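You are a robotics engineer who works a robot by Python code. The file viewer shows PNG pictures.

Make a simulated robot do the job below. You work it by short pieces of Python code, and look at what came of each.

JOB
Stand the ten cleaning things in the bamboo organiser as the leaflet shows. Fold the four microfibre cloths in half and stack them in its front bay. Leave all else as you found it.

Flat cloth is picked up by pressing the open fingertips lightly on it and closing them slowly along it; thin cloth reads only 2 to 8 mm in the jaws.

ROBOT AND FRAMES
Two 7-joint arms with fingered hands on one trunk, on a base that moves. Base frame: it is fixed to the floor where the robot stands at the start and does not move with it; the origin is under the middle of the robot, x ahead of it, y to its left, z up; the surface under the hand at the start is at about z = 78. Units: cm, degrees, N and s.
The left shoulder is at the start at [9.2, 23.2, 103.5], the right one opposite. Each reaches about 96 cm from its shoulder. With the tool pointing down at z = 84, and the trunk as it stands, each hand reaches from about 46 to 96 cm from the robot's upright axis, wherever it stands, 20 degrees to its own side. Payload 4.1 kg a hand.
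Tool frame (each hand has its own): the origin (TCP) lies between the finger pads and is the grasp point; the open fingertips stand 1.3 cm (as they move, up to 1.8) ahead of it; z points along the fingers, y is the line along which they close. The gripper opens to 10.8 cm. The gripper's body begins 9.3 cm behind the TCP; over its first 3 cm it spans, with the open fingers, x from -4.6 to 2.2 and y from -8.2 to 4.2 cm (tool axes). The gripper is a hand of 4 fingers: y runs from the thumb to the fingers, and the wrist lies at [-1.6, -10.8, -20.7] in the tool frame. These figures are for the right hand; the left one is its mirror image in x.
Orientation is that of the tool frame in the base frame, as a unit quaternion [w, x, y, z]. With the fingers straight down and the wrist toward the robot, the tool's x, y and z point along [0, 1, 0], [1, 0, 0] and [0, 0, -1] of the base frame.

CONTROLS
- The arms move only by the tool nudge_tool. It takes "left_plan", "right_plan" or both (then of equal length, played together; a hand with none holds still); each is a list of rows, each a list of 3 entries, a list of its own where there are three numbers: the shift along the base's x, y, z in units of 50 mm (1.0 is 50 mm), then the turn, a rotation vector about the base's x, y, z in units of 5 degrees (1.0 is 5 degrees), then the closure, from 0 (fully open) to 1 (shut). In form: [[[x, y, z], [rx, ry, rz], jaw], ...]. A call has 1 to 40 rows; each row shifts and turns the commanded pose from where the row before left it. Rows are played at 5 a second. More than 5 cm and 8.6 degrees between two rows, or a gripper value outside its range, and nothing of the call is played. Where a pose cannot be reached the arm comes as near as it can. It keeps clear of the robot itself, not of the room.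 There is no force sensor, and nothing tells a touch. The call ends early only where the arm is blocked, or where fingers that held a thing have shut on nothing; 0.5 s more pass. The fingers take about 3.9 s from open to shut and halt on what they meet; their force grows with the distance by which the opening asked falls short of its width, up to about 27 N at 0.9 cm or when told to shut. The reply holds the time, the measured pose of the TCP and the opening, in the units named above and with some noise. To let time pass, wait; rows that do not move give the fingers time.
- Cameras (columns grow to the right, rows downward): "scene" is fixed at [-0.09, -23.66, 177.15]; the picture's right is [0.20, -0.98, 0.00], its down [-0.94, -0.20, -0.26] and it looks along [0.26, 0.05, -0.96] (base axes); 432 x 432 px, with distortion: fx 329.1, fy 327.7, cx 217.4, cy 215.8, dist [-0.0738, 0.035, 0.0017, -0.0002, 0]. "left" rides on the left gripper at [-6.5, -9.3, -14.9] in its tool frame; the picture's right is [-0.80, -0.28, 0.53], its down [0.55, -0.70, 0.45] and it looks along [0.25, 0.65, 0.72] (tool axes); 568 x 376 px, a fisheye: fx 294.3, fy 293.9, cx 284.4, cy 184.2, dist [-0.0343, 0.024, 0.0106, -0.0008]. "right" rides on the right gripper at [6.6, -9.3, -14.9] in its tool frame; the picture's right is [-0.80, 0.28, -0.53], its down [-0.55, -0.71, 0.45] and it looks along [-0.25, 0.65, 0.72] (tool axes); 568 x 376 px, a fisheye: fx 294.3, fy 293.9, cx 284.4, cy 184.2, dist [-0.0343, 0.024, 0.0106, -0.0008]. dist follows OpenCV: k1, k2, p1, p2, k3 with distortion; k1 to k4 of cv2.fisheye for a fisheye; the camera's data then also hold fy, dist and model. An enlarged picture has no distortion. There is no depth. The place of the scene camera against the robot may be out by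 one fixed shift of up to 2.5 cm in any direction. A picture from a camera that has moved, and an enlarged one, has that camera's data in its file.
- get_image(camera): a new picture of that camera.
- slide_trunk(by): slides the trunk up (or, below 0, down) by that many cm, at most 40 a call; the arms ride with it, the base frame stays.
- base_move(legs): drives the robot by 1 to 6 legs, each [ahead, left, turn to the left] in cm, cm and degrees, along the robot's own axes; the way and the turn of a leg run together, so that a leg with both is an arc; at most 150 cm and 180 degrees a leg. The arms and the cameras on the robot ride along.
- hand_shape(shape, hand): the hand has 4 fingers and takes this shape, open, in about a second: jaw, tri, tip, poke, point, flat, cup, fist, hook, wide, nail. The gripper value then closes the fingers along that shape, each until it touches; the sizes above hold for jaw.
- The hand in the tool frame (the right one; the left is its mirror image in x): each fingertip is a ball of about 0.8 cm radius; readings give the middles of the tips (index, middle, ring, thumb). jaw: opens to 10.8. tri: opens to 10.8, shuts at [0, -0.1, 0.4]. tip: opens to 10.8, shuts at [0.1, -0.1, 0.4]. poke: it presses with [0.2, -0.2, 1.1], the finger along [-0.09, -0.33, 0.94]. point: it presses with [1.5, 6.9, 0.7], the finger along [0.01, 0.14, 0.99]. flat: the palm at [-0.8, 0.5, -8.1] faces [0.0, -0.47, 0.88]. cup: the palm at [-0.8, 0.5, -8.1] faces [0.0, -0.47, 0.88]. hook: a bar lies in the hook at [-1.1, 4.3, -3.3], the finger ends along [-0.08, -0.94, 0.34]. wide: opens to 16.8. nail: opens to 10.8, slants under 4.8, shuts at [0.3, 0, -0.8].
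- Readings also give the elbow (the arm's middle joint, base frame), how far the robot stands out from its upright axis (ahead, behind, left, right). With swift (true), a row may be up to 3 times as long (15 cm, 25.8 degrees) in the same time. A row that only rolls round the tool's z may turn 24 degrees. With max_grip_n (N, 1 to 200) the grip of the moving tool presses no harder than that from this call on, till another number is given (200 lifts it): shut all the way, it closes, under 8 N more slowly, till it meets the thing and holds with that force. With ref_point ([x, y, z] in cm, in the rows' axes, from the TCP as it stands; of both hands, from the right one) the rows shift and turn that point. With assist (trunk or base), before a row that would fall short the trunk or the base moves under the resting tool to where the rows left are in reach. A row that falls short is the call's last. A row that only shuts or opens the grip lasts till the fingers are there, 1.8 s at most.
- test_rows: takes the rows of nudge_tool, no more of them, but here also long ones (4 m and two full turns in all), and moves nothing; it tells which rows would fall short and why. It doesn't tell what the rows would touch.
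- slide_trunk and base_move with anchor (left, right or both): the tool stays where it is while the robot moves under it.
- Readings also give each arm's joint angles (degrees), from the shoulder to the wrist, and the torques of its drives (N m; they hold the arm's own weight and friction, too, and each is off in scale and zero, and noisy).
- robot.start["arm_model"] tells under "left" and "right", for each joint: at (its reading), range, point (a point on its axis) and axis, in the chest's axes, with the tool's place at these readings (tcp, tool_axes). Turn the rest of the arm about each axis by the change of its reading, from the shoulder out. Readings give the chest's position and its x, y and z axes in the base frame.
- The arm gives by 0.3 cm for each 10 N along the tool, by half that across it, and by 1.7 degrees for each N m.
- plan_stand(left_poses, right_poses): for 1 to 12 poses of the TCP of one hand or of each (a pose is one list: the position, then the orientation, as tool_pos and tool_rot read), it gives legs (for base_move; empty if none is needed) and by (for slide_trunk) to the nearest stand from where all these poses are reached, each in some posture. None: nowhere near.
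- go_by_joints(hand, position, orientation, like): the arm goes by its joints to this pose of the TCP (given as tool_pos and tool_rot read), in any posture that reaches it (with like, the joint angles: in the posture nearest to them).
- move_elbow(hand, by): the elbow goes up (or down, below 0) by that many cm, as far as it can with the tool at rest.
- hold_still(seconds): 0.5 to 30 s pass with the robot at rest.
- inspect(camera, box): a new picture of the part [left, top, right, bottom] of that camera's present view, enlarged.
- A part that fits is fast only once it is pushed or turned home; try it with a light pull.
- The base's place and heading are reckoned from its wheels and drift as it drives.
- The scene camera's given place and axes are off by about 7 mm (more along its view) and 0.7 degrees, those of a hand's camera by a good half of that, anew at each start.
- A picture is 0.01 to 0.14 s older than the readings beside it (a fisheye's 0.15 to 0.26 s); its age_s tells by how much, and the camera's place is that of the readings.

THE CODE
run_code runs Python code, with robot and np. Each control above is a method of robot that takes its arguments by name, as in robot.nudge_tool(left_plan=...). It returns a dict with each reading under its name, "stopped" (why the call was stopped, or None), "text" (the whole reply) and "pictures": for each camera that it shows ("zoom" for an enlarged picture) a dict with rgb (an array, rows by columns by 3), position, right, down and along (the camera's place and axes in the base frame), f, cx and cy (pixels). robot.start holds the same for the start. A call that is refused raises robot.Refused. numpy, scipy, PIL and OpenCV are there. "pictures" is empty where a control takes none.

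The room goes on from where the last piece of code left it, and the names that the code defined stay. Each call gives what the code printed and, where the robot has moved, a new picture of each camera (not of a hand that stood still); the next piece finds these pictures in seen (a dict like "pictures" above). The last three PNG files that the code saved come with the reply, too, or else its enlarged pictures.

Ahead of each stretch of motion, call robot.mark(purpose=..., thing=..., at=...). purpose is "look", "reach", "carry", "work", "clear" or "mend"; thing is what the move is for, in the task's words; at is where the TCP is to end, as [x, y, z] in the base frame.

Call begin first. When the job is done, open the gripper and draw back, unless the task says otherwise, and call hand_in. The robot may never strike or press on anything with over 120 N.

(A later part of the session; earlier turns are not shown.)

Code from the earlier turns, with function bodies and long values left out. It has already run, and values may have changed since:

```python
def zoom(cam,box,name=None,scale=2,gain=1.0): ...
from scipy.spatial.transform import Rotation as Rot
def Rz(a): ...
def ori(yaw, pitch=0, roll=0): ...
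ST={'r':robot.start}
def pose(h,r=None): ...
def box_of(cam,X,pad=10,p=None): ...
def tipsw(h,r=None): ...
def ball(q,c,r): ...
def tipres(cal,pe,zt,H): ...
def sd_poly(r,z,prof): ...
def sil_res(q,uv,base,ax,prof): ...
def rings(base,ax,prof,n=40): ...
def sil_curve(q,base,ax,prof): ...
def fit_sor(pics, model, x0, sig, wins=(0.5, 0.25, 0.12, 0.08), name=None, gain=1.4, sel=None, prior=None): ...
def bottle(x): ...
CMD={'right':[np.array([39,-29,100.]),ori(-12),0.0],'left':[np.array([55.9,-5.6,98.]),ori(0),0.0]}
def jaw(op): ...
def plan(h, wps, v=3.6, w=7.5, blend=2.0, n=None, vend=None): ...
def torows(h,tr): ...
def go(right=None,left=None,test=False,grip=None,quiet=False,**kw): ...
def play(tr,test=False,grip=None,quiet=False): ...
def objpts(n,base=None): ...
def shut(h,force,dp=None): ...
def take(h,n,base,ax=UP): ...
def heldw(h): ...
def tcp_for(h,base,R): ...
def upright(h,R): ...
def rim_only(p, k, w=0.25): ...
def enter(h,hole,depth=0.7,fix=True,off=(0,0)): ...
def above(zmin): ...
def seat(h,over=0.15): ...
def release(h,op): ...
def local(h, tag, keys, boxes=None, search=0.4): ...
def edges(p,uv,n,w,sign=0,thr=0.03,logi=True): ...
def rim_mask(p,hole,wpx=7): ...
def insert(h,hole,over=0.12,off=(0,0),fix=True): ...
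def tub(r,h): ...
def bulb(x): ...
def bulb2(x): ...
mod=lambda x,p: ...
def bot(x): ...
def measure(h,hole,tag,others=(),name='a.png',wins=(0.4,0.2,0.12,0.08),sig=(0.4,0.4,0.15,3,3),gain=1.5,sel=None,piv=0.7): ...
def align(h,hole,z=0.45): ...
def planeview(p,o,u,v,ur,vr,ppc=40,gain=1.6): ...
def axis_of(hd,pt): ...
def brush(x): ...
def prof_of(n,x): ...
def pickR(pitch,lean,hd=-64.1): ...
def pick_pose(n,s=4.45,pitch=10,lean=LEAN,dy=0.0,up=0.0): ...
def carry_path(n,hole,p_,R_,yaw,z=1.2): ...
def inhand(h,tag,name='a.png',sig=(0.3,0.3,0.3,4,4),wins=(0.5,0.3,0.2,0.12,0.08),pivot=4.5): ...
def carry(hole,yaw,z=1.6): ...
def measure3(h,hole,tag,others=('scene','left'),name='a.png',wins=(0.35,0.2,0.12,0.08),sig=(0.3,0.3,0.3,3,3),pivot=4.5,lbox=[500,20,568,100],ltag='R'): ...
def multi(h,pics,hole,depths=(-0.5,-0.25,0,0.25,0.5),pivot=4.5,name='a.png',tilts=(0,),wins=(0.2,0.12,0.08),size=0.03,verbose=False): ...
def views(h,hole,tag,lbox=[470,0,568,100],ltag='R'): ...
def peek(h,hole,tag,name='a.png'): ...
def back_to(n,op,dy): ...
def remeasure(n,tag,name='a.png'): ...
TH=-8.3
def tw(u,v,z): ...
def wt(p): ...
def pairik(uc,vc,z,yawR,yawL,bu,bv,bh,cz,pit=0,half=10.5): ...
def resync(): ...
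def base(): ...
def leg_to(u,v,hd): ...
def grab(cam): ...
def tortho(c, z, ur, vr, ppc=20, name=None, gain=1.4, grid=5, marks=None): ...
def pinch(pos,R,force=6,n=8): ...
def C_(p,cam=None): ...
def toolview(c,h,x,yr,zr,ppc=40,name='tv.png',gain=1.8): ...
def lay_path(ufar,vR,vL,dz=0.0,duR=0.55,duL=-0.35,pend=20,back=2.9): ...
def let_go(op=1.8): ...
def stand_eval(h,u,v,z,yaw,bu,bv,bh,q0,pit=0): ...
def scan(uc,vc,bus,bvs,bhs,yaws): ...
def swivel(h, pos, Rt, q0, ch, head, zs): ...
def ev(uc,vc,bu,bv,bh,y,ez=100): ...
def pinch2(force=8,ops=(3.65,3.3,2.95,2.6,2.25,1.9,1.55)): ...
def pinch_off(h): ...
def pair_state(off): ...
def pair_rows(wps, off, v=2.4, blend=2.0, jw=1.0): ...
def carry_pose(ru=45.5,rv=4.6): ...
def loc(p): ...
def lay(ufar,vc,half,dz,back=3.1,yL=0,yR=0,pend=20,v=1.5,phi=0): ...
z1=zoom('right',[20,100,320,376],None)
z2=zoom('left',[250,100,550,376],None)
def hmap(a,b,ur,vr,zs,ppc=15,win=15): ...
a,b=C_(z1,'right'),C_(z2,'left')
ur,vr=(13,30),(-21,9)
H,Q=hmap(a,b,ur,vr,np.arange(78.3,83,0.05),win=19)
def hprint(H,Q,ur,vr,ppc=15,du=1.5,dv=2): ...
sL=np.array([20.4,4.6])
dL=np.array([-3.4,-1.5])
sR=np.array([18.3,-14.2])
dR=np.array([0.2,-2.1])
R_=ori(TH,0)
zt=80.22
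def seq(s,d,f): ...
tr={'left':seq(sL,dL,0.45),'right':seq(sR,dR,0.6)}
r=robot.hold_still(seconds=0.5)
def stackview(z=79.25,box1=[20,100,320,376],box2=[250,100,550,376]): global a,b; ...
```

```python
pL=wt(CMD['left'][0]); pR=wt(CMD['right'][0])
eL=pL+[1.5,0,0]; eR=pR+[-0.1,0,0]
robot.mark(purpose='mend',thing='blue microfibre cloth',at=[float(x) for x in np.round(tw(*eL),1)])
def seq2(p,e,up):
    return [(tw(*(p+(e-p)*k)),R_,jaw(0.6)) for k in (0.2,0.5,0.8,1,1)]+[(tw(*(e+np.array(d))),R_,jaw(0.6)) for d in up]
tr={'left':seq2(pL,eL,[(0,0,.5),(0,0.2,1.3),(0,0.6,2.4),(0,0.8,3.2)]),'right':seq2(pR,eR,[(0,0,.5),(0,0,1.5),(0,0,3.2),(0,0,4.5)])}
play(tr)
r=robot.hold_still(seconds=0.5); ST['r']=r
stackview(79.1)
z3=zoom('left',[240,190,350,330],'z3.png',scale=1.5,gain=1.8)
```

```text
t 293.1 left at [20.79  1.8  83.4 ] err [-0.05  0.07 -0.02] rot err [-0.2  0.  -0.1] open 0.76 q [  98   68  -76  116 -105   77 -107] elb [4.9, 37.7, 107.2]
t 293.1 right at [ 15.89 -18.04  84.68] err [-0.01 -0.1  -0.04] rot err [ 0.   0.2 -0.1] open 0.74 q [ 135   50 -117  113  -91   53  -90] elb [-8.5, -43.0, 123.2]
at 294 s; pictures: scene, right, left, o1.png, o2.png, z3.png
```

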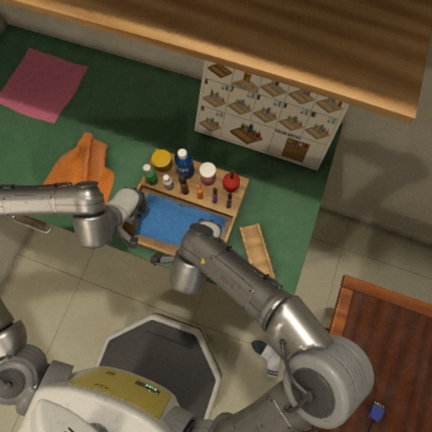

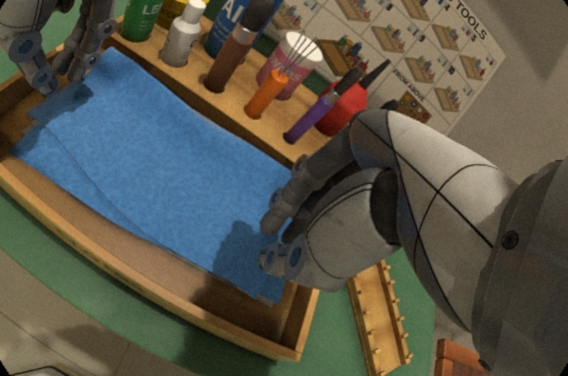

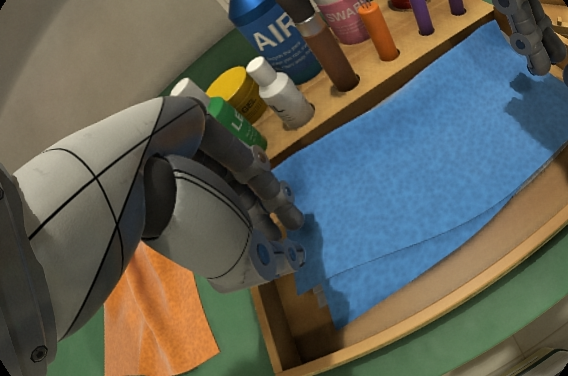

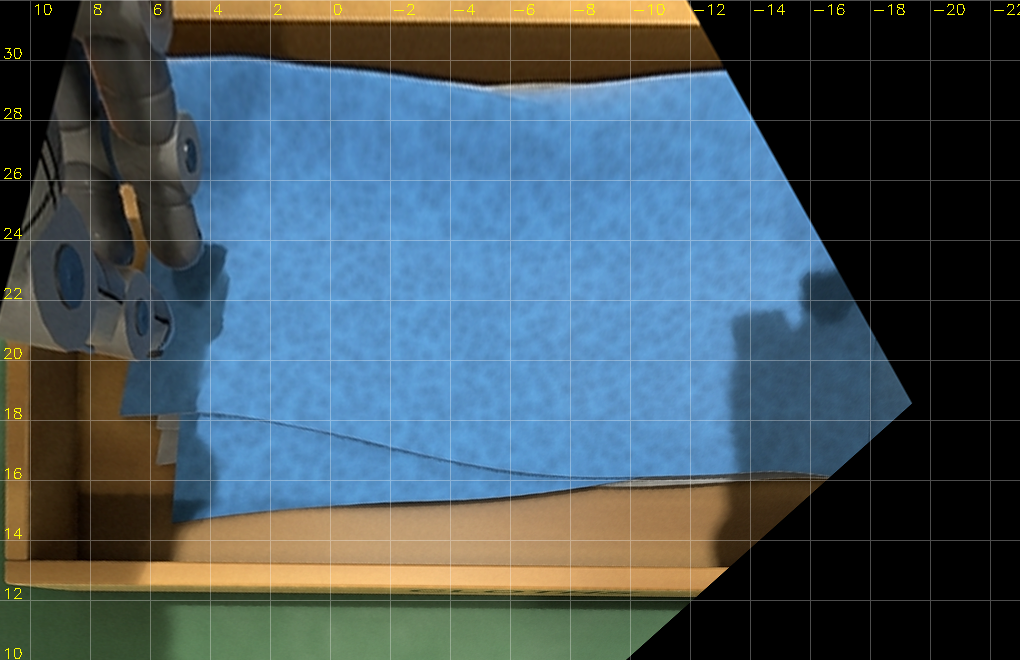

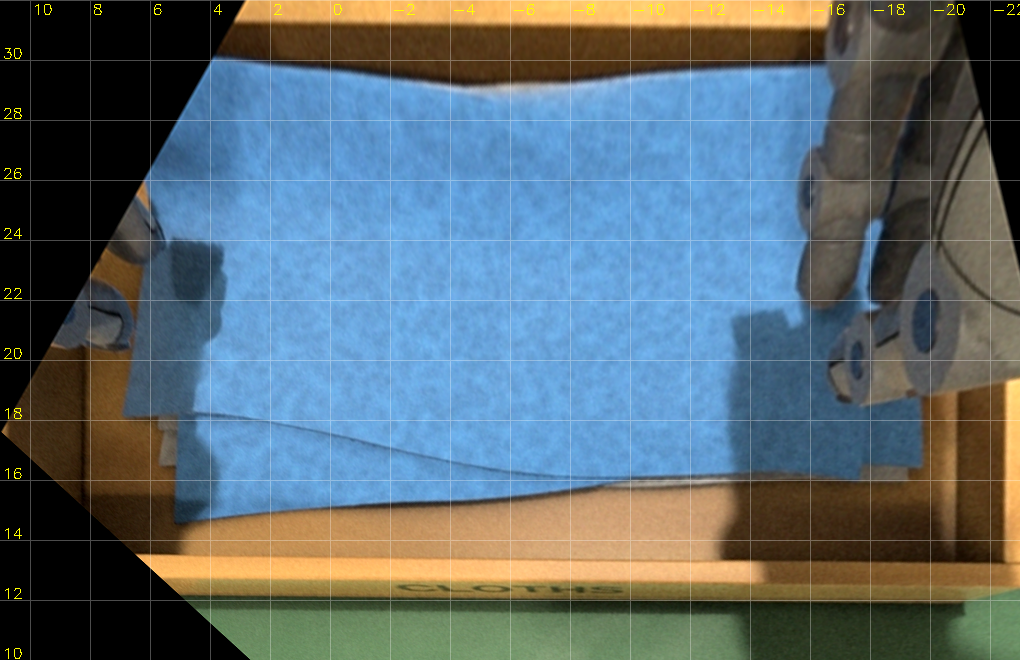

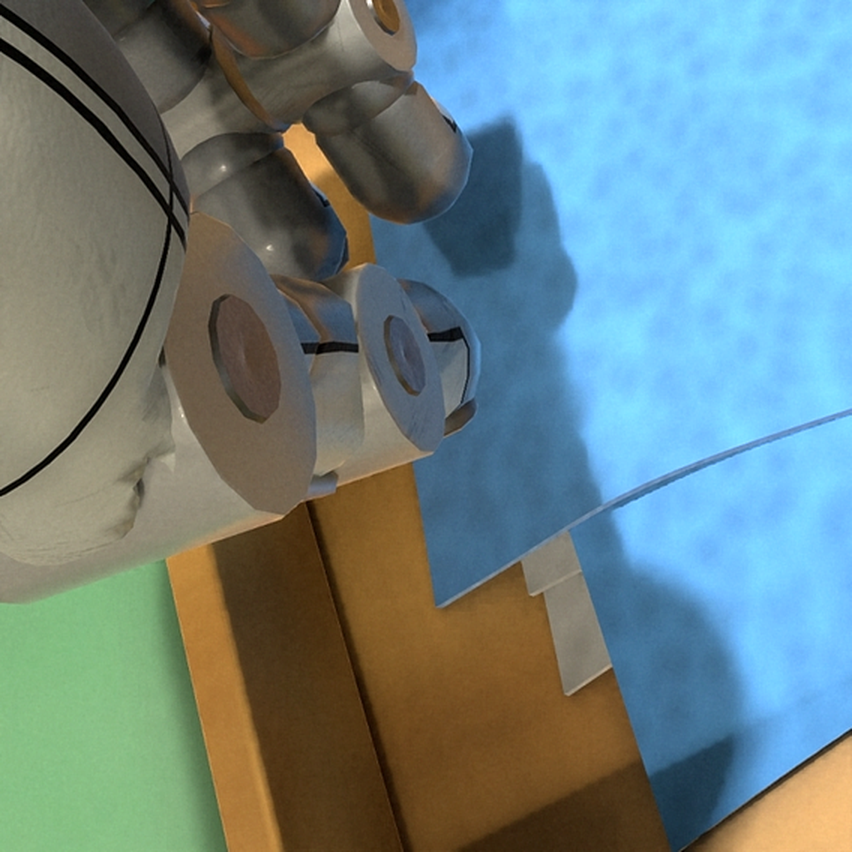

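```python
Rt_=Rz(TH)@Rot.from_euler('x',-22,degrees=True).as_matrix()@ori(0,-12)
print(Rz(-TH)@Rt_)
T=np.array(ST['r']['left_fingertips']); tipM=T[1]
for k in (0,3): print('rel height',np.round(Rz(-TH)@Rt_@(T[k]-tipM),2))
def tipto(u,v,z,R=Rt_): return tw(u,v,z)-R@tipM
zc=79.47
robot.mark(purpose='mend',thing='blue microfibre cloth',at=[float(x) for x in np.round(tipto(16.9,6.5,zc),1)])
tr=plan('left',[(tipto(20.3,6.3,81.6),Rt_,None),(tipto(20.3,6.33,80.2),None,None)],v=1.2,w=5,blend=0.6)
tr+=[(tipto(20.3,6.33,z),Rt_,CMD['left'][2]) for z in (79.8,79.55,zc,zc)]
play({'left':tr})
r=robot.hold_still(seconds=0.5); ST['r']=r
P,R=pose('left'); print([np.round(wt(P+R@np.array(t)),2) for t in r['left_fingertips']])
z3=zoom('left',[235,170,365,330],'z3.png',scale=1.5,gain=1.8)
z4=zoom('right',[0,70,110,180],'z4.png',scale=1.5,gain=1.8)
```

```text
[[-0.    0.98 -0.21]
 [ 0.93 -0.08 -0.37]
 [-0.37 -0.19 -0.91]]
rel height [ 0.1  -1.68  0.63]
rel height [-2.17 -0.68  0.92]
t 296.4 left at [19.98  2.91 80.57] err [0.01 0.04 0.17] rot err [-0.1 -0.1  0.1] open 0.79 q [  84   77  -72  111  -87   57 -120] elb [1.3, 43.9, 102.1]
[array([20.4 ,  4.7 , 80.31]), array([20.2 ,  6.48, 79.81]), array([19.87, 10.58, 85.2 ]), array([18.12,  5.69, 80.59])]
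at 297 s; pictures: scene, left, z3.png, z4.png
```

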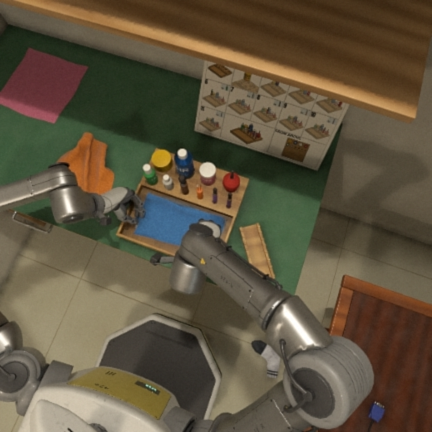

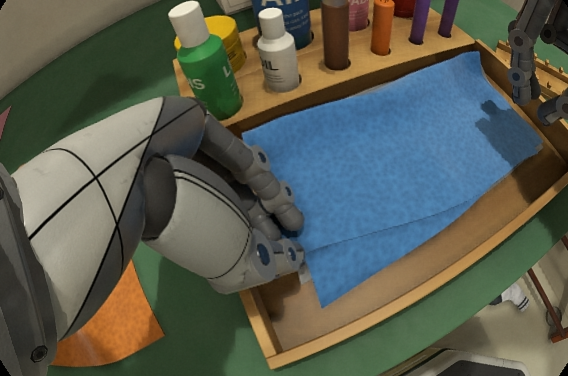

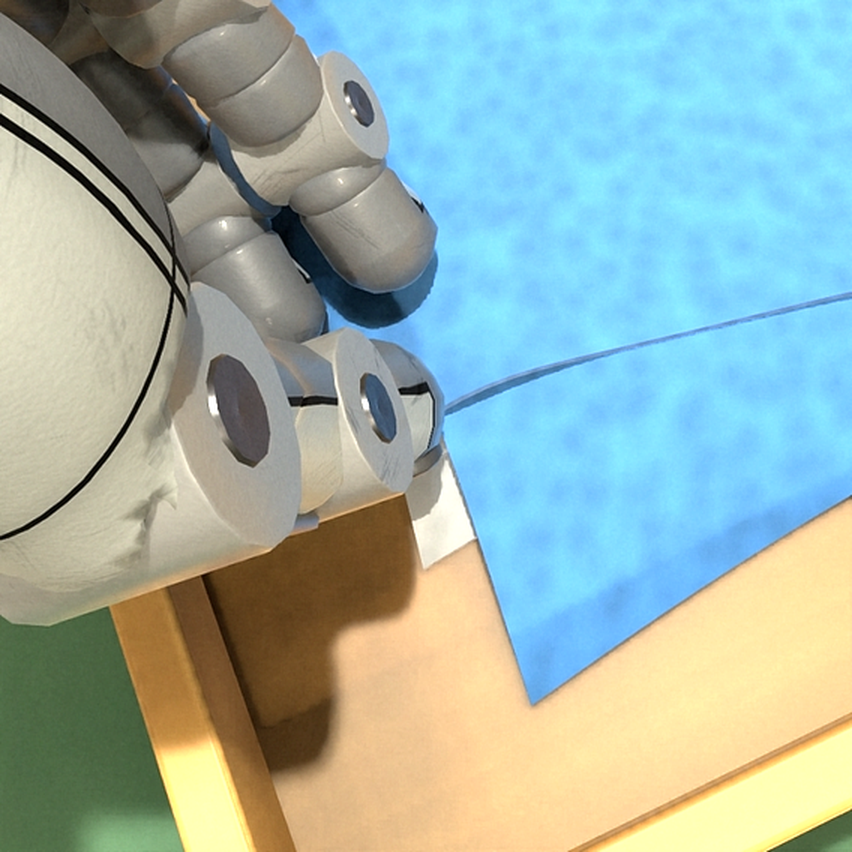

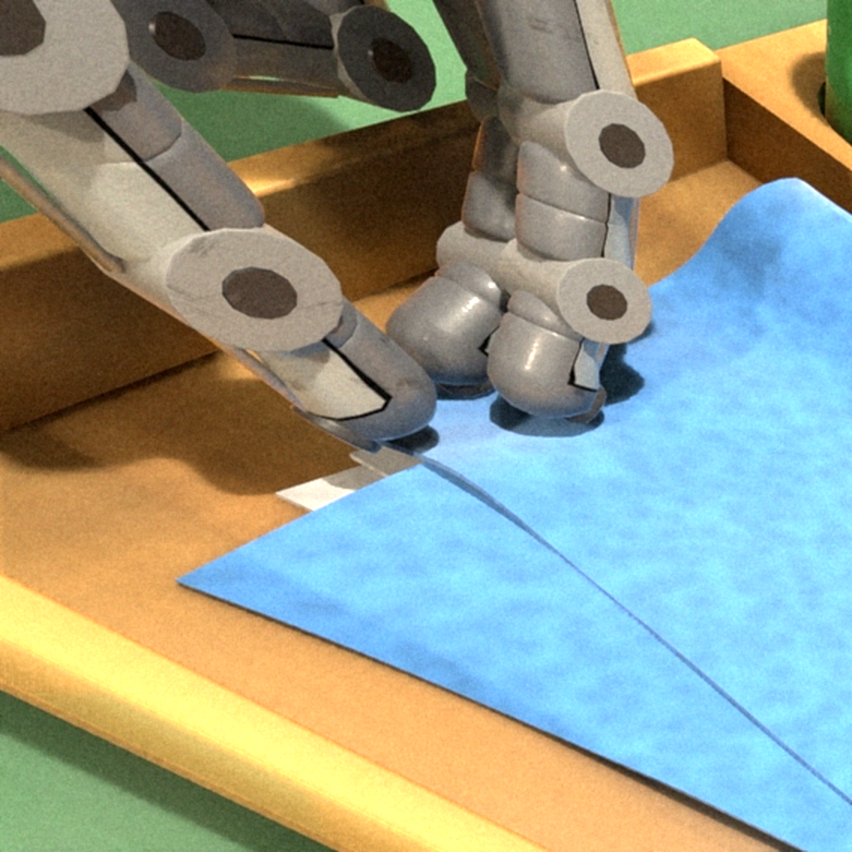

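```python
zc=79.57
play({'left':[(tipto(20.3-k,6.33,zc),Rt_,CMD['left'][2]) for k in (0.15,0.45,0.8,1.15,1.4)]})
r=robot.hold_still(seconds=0.5); ST['r']=r
P,R=pose('left'); print([np.round(wt(P+R@np.array(t)),2) for t in r['left_fingertips']])
z4=zoom('right',[0,70,130,200],'z4.png',scale=1.5,gain=1.8)
_=tortho(C_(z4,'right'),79.1,(10,32),(-12,11),30,'o2.png',1.5,grid=2)
z3=zoom('left',[250,90,500,340],None)
_=tortho(C_(z3,'left'),79.1,(10,32),(-23,11),30,'o1.png',1.2,grid=2)
```

```text
t 298.4 left at [18.71  3.06 80.75] err [ 0.12 -0.01  0.25] rot err [-0.1 -0.3  0.1] open 0.85 q [  84   78  -72  114  -87   57 -119] elb [0.7, 44.4, 102.4]
[array([19.11,  4.68, 80.42]), array([19.15,  6.51, 79.87]), array([18.59, 10.56, 85.32]), array([16.94,  5.52, 80.62])]
at 299 s; pictures: scene, left, z4.png, o2.png, o1.png
```

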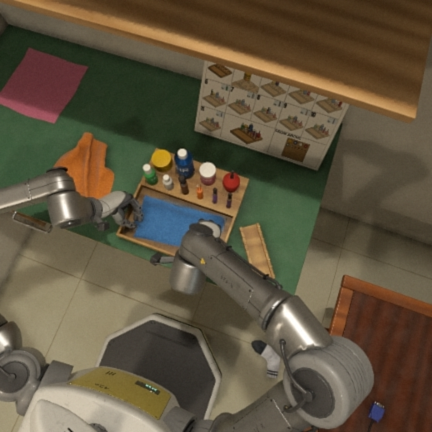

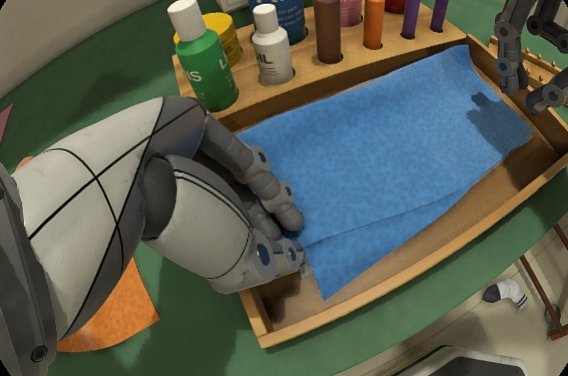

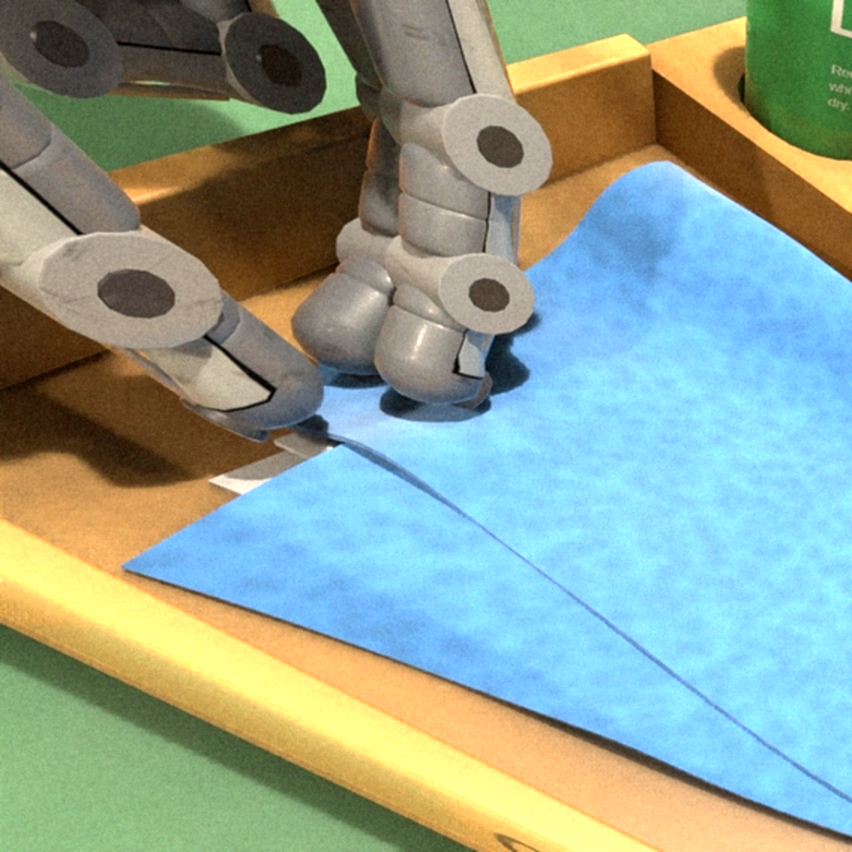

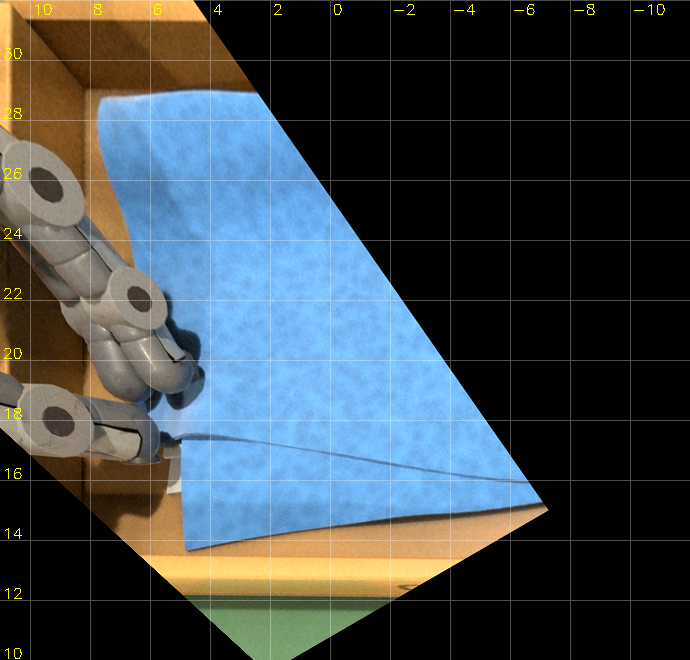

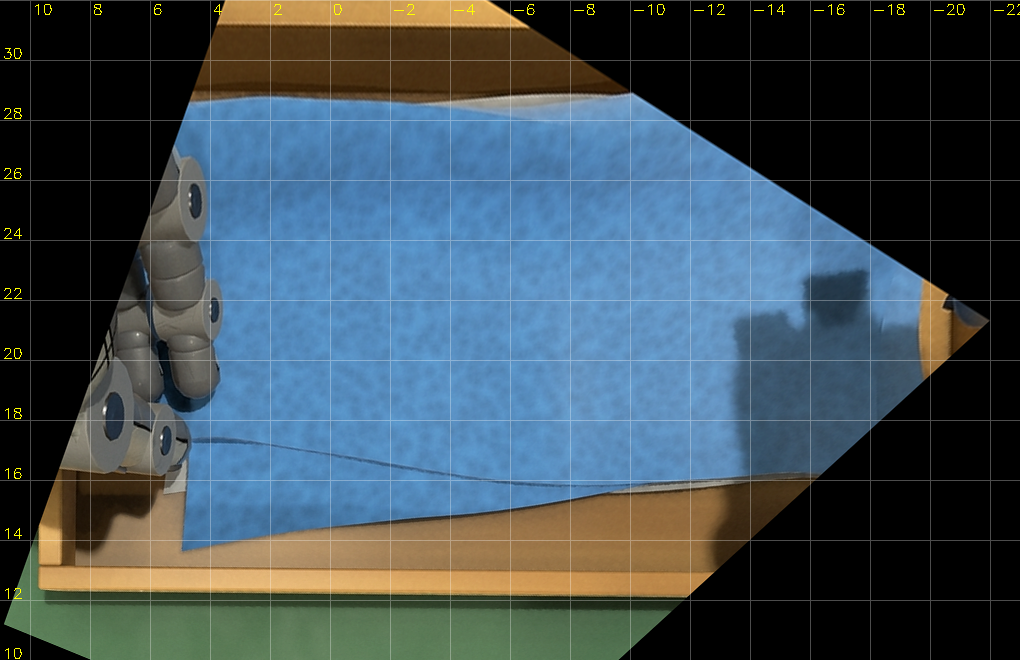

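```python
j_=CMD['left'][2]
tr=[(tipto(18.9+k,6.33,zc-0.05),Rt_,j_) for k in (0.2,0.6,1.0,1.4,1.75,1.75)]
tr+=[(tipto(20.65,6.33,zc+dz_),Rt_,j_) for dz_ in (0.5,1.2)]
# pinch orientation: thumb and middle finger in line along u, index raised
Rp=Rz(TH)@Rot.from_euler('x',-20,degrees=True).as_matrix()@ori(-14,0)
keep=list(CMD['left']); CMD['left']=list(tr[-1])
tr+=plan('left',[(tw(19.2,6.0,82.3),Rp,jaw(2.4))],v=1.0,w=5,n=4); CMD['left']=keep
play({'left':tr})
r=robot.hold_still(seconds=0.5); ST['r']=r
P,R=pose('left'); print(r['left_opening'],r['left_fingertips'],[np.round(wt(P+R@np.array(t)),2) for t in r['left_fingertips']])
z4=zoom('right',[0,60,130,190],'z4.png',scale=1.5,gain=1.8)
_=tortho(C_(z4,'right'),78.95,(12,26),(-2,11),60,'o2.png',1.6,grid=1)
z3=zoom('left',[230,170,400,340],None)
_=tortho(C_(z3,'left'),78.95,(12,26),(-2,11),60,'o1.png',1.4,grid=1)
```

```text
t 301.8 left at [19.85  3.17 82.28] err [-0.02  0.   -0.02] rot err [ 0.  -0.3  0.1] open 2.38 q [  81   82  -69  119  -96   47 -125] elb [-1.4, 46.2, 102.3]
2.45 [[-0.82, 1.83, 0.45], [0.91, 2.03, 0.39], [2.74, -0.72, -6.05], [0.09, -2.07, 0.34]] [array([20.76,  4.72, 82.27]), array([21.37,  6.28, 81.77]), array([19.11, 10.76, 86.98]), array([17.19,  6.46, 81.73])]
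at 302 s; pictures: scene, left, z4.png, o2.png, o1.png
```

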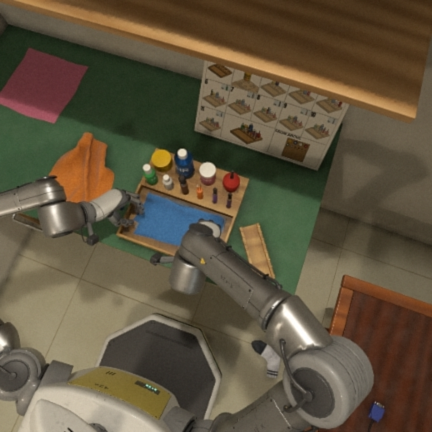

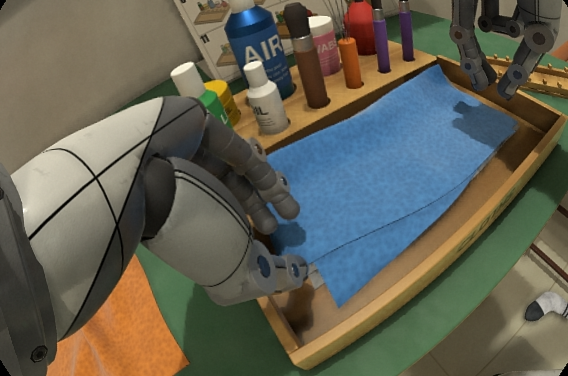

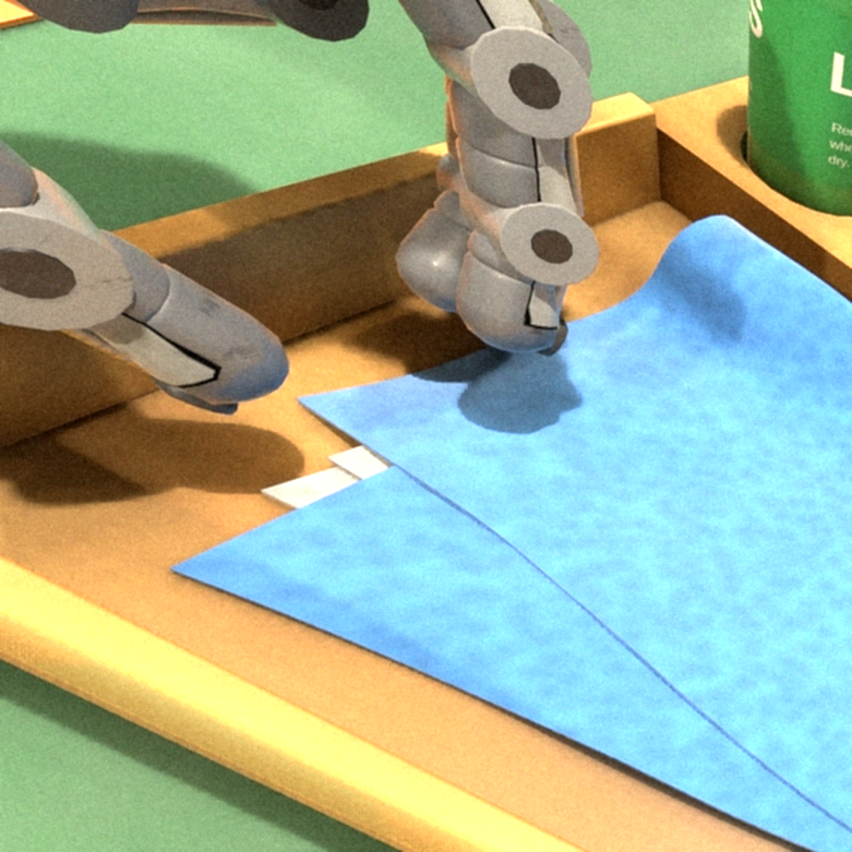

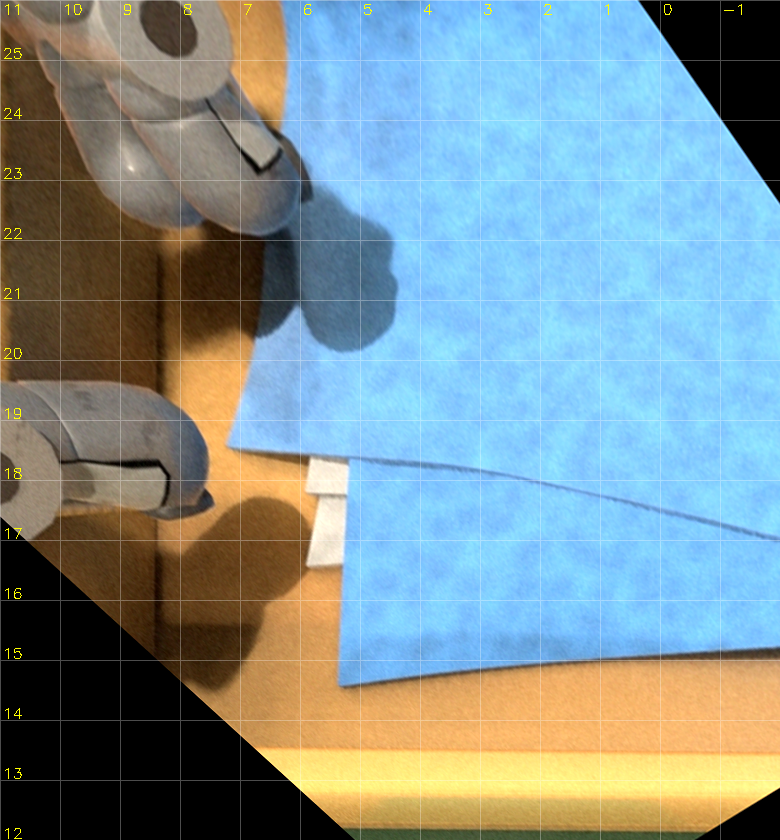

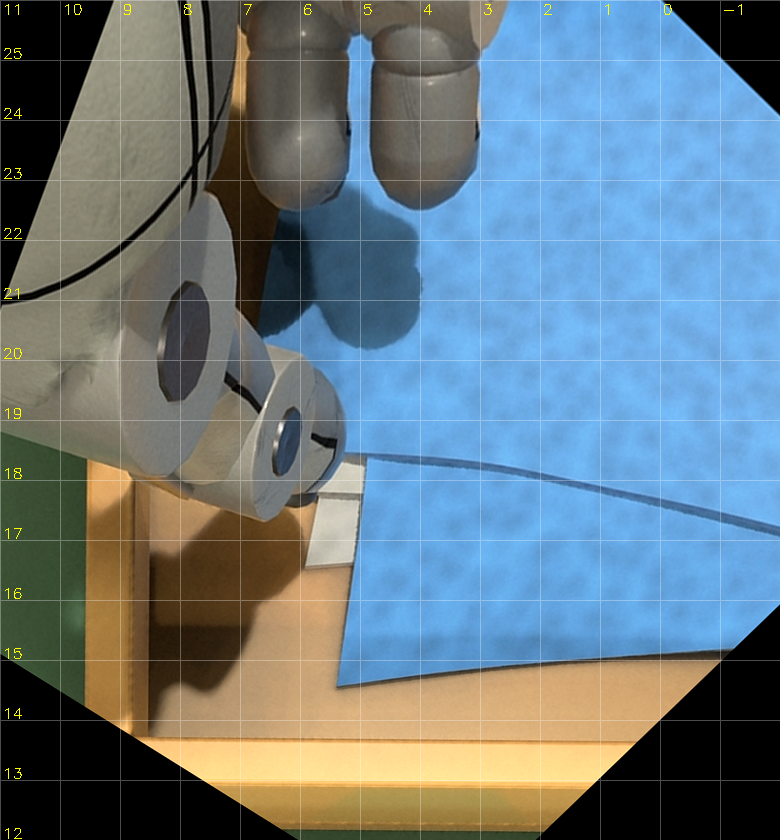

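```python
Rp=Rz(TH)@Rot.from_euler('x',-15,degrees=True).as_matrix()@ori(-19,0.5)
T=np.array(ST['r']['left_fingertips']); L_=Rz(-TH)@Rp
print(np.round(T@L_.T,2))
c0=np.array([17.4,6.75,79.5])-L_@T[3]; print(c0, np.round(c0+T@L_.T,2))
j_=CMD['left'][2]
robot.mark(purpose='mend',thing='blue microfibre cloth',at=[float(x) for x in np.round(tw(*c0),1)])
Rm=Rot.from_matrix([CMD['left'][1],Rp]).mean().as_matrix()
play({'left':[(tw(*(c0+[0,-0.1,1.8])),Rm,j_)]+[(tw(*(c0+[0,0,d])),Rp,j_) for d in (1.2,0.6,0.2,0,0)]})
r=robot.hold_still(seconds=0.5); ST['r']=r
P,R=pose('left'); print(np.round(wt(P)-c0,2),[np.round(wt(P+R@np.array(t)),2) for t in r['left_fingertips']])
z4=zoom('right',[0,70,110,180],'z4.png',scale=1.5,gain=1.8)
```

```text
[[ 1.47 -1.44 -0.06]
 [ 2.22  0.1  -0.41]
 [ 0.16  4.31  5.1 ]
 [-1.93  0.64 -0.54]]
[19.33  6.11 80.04] [[20.79  4.67 79.98]
 [21.54  6.21 79.63]
 [19.49 10.42 85.14]
 [17.4   6.75 79.5 ]]
t 303.5 left at [19.98  3.3  80.33] err [-0.02  0.04  0.29] rot err [-0.   0.1 -0.2] open 2.5 q [  82   81  -72  118  -98   46 -131] elb [-0.7, 45.6, 102.1]
[-0.02  0.04  0.31] [array([20.77,  4.71, 80.29]), array([21.52,  6.24, 79.94]), array([19.49, 10.46, 85.45]), array([17.46,  6.81, 79.9 ])]
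at 304 s; pictures: scene, left, z4.png
```

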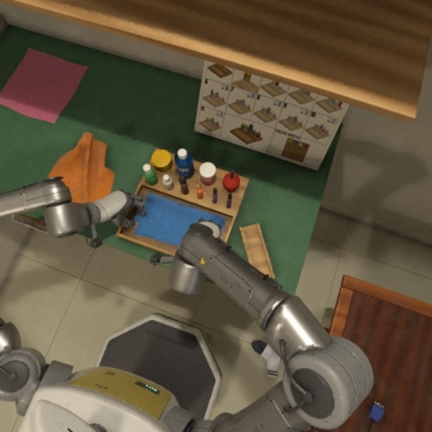

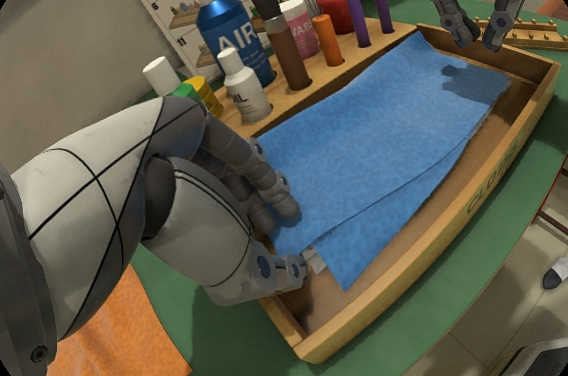

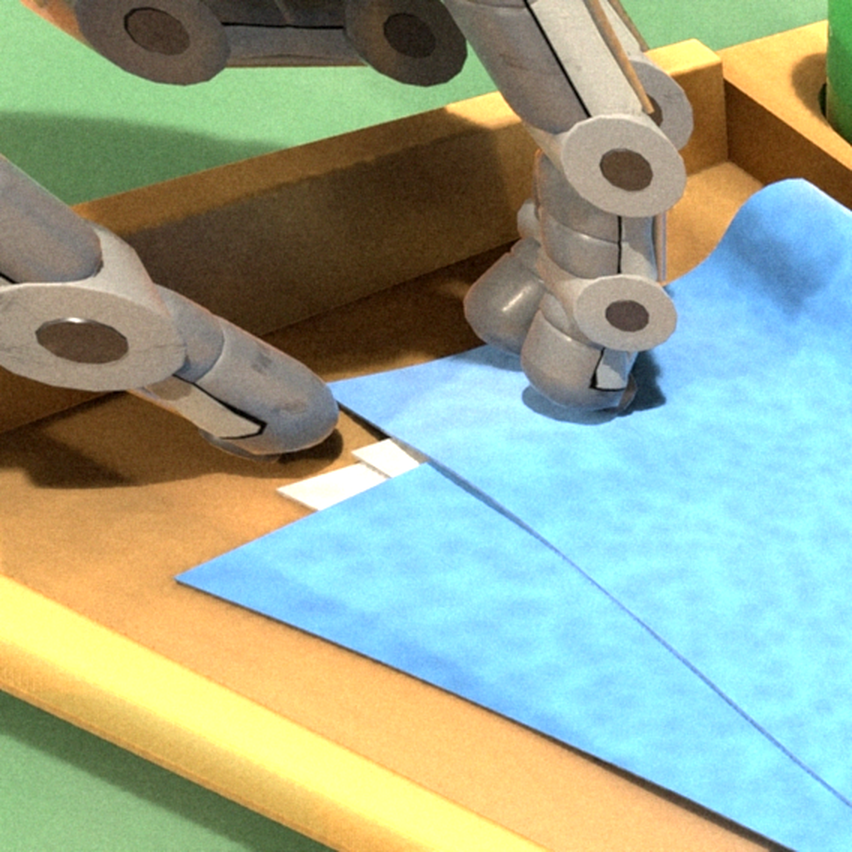

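```python
ops=(2.05,1.7,1.35)
tr=[(tw(*(c0+[(2.4-o)/2*0.95,-0.03,0.08])),Rp,jaw(o)) for o in ops]+[(tw(*(c0+[x,-0.05,0.08])),Rp,1.0) for x in (0.75,0.95,1.05,1.05)]
play({'left':tr},grip=12)
r=robot.hold_still(seconds=0.5); ST['r']=r
P,R=pose('left'); print(r['left_opening'],r['left_fingertips'],[np.round(wt(P+R@np.array(t)),2) for t in r['left_fingertips']])
z4=zoom('right',[0,70,110,180],'z4.png',scale=1.5,gain=1.8)
z3=zoom('left',[240,180,360,300],'z3.png',scale=1.5,gain=1.8)
```

```text
t 306.0 left at [21.02  3.11 80.17] err [-0.02  0.05  0.05] rot err [-0.1 -0.1 -0.1] open 1.08 q [  82   80  -72  117  -97   46 -132] elb [-0.2, 45.3, 101.8]
0.79 [[-0.73, 1.05, 0.34], [0.86, 0.91, 0.28], [2.64, -0.5, -7.05], [-0.23, -0.46, 0.12]] [array([21.1 ,  5.05, 80.15]), array([21.49,  6.56, 79.8 ]), array([20.68, 10.55, 86.31]), array([19.84,  6.03, 80.1 ])]
at 307 s; pictures: scene, left, z4.png, z3.png
```

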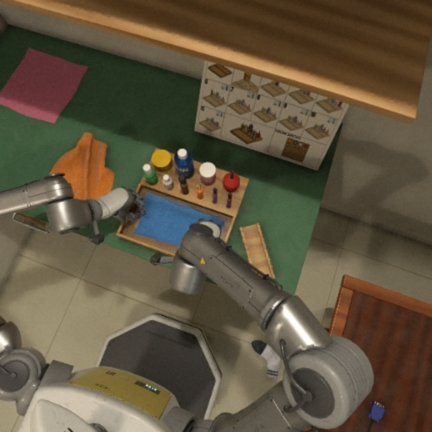

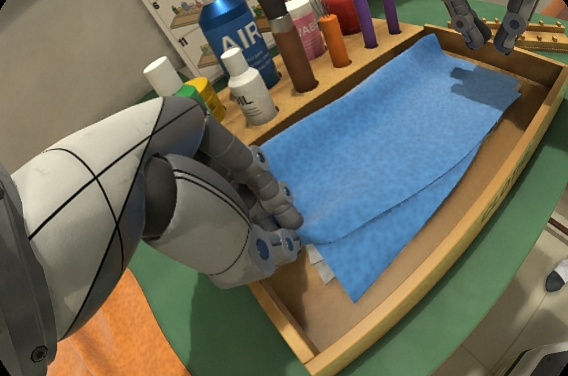

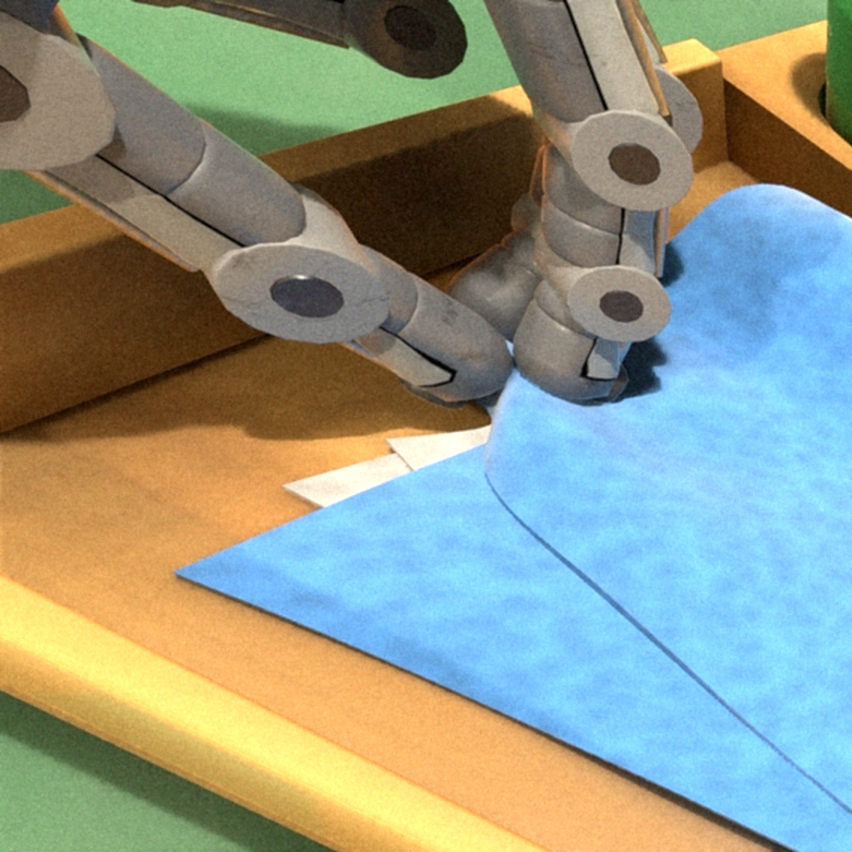

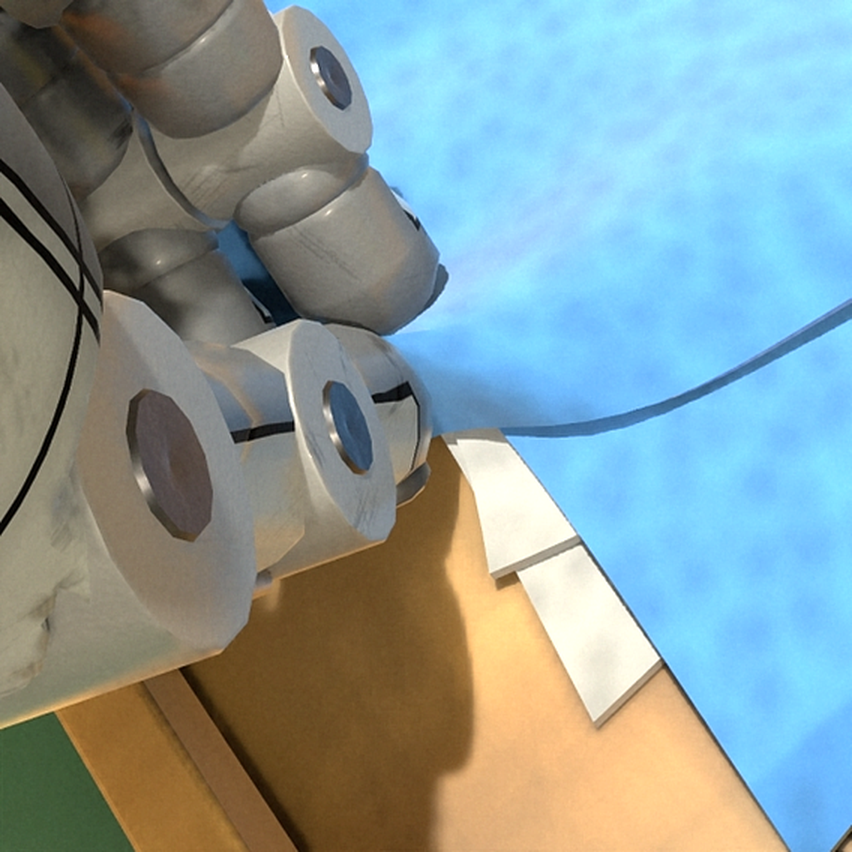

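```python
c1=wt(CMD['left'][0]); print(c1)
robot.mark(purpose='mend',thing='blue microfibre cloth',at=[float(x) for x in np.round(tw(*(c1+[-4.3,-0.8,2.3])),1)])
go(left=[(tw(*(c1+[-0.2,0,1.6])),None,1.0),(tw(*(c1+[-2.0,-0.4,2.6])),None,1.0),(tw(*(c1+[-4.3,-0.8,2.3])),None,1.0)],v=0.7,blend=0.8)
r=robot.hold_still(seconds=0.5); ST['r']=r
P,R=pose('left'); print(r['left_opening'],[np.round(wt(P+R@np.array(t)),2) for t in r['left_fingertips']])
z4=zoom('right',[0,70,130,200],'z4.png',scale=1.5,gain=1.8)
z3=zoom('left',[250,60,540,350],None)
_=tortho(C_(z3,'left'),79.1,(10,32),(-23,11),30,'o1.png',1.2,grid=2)
```

```text
[20.38  6.06 80.12]
t 309.5 left at [16.63  2.97 82.42] err [-0.04  0.09 -0.  ] rot err [-0.   0.1 -0.2] open 0.29 q [  84   83  -69  124  -97   50 -126] elb [-1.8, 46.2, 103.3]
0.11 [array([16.49,  4.2 , 82.36]), array([17.06,  5.95, 81.9 ]), array([16.36,  9.77, 88.54]), array([15.63,  5.22, 82.19])]
at 311 s; pictures: scene, left, z4.png, o1.png
```

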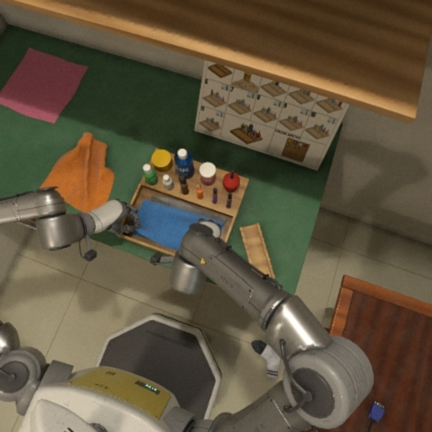

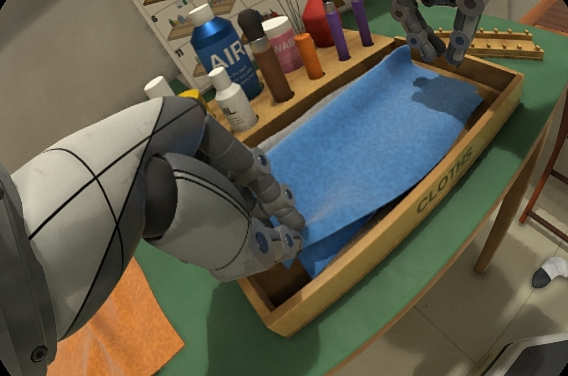

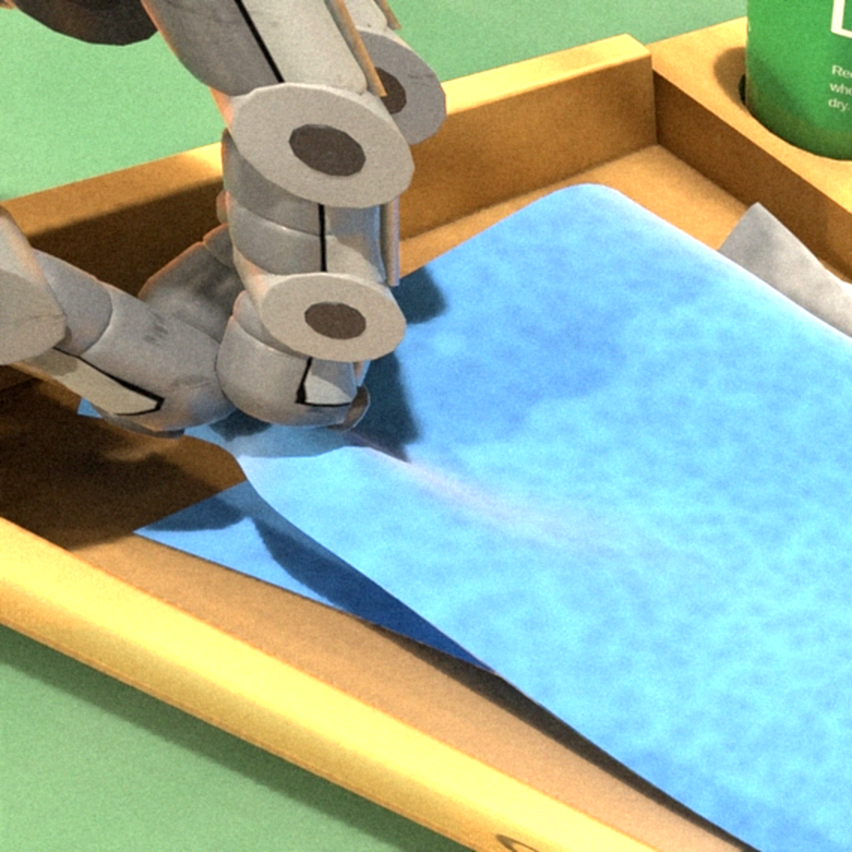

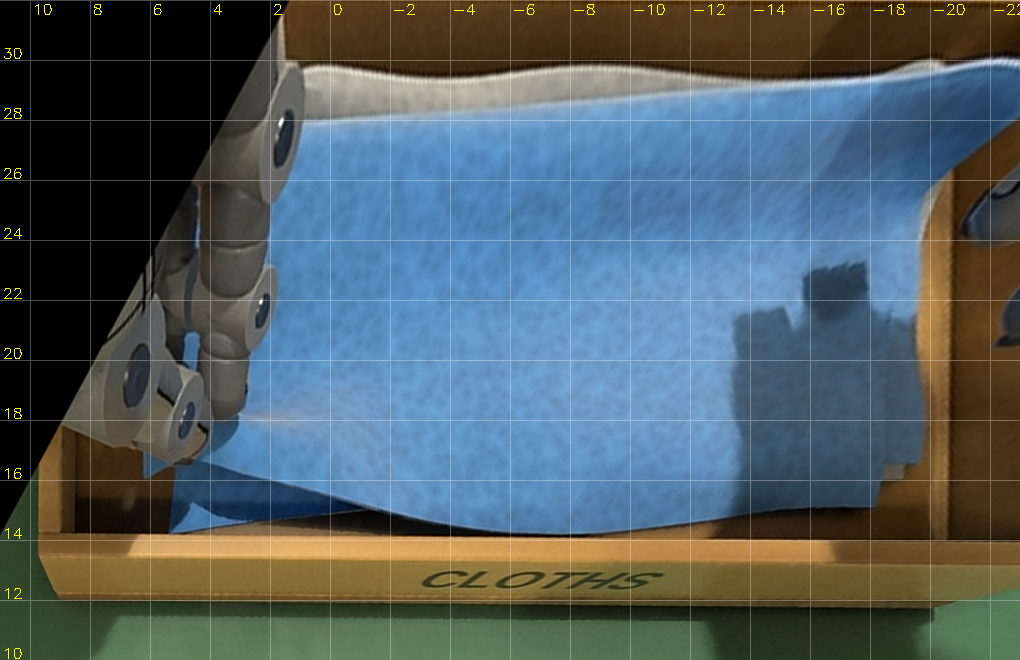

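```python
c2=wt(CMD['left'][0])
tr=[(tw(*(c2+d)),Rp,j) for d,j in (([0.1,0,-0.5],1.0),([0.25,0,-1.0],1.0),([0.45,0,-1.0],jaw(1.3)),([0.6,0,-0.8],jaw(1.7)),([0.6,0,-0.3],jaw(1.7)),([0.6,0,0.8],jaw(1.7)),([0.6,0,2.2],jaw(2.2)))]
keep=list(CMD['left']); CMD['left']=list(tr[-1]); trl=plan('left',[(tw(19,4.5,89.5),ori(TH,3),jaw(4.5))],v=2.0,n=6); CMD['left']=keep
trr=[tuple(CMD['right'])]*len(tr)+plan('right',[(tw(19,-16,89.5),ori(TH,3),jaw(4.5))],v=2.0,n=6)
robot.mark(purpose='clear',thing='blue microfibre cloth',at=[float(x) for x in np.round(tw(19,4.5,89.5),1)])
play({'left':tr+trl,'right':trr})
r=robot.hold_still(seconds=0.5); ST['r']=r
stackview(79.1,[0,60,310,376],[260,60,568,376])
z3=zoom('scene',[110,150,250,290],'z3.png',scale=2,gain=1.2)
```

```text
t 314.2 left at [19.48  1.74 89.5 ] err [0.03 0.03 0.  ] rot err [-0.1 -0.2 -0.3] open 4.21 q [ 103   70  -72  117 -101   81 -108] elb [3.4, 38.1, 109.6]
t 314.2 right at [ 16.47 -18.72  89.46] err [-0.02 -0.14 -0.04] rot err [ 0.1  0.1 -0.1] open 4.28 q [ 138   53 -115  112  -89   56  -95] elb [-10.9, -44.4, 124.4]
at 315 s; pictures: scene, right, left, o1.png, o2.png, z3.png
```

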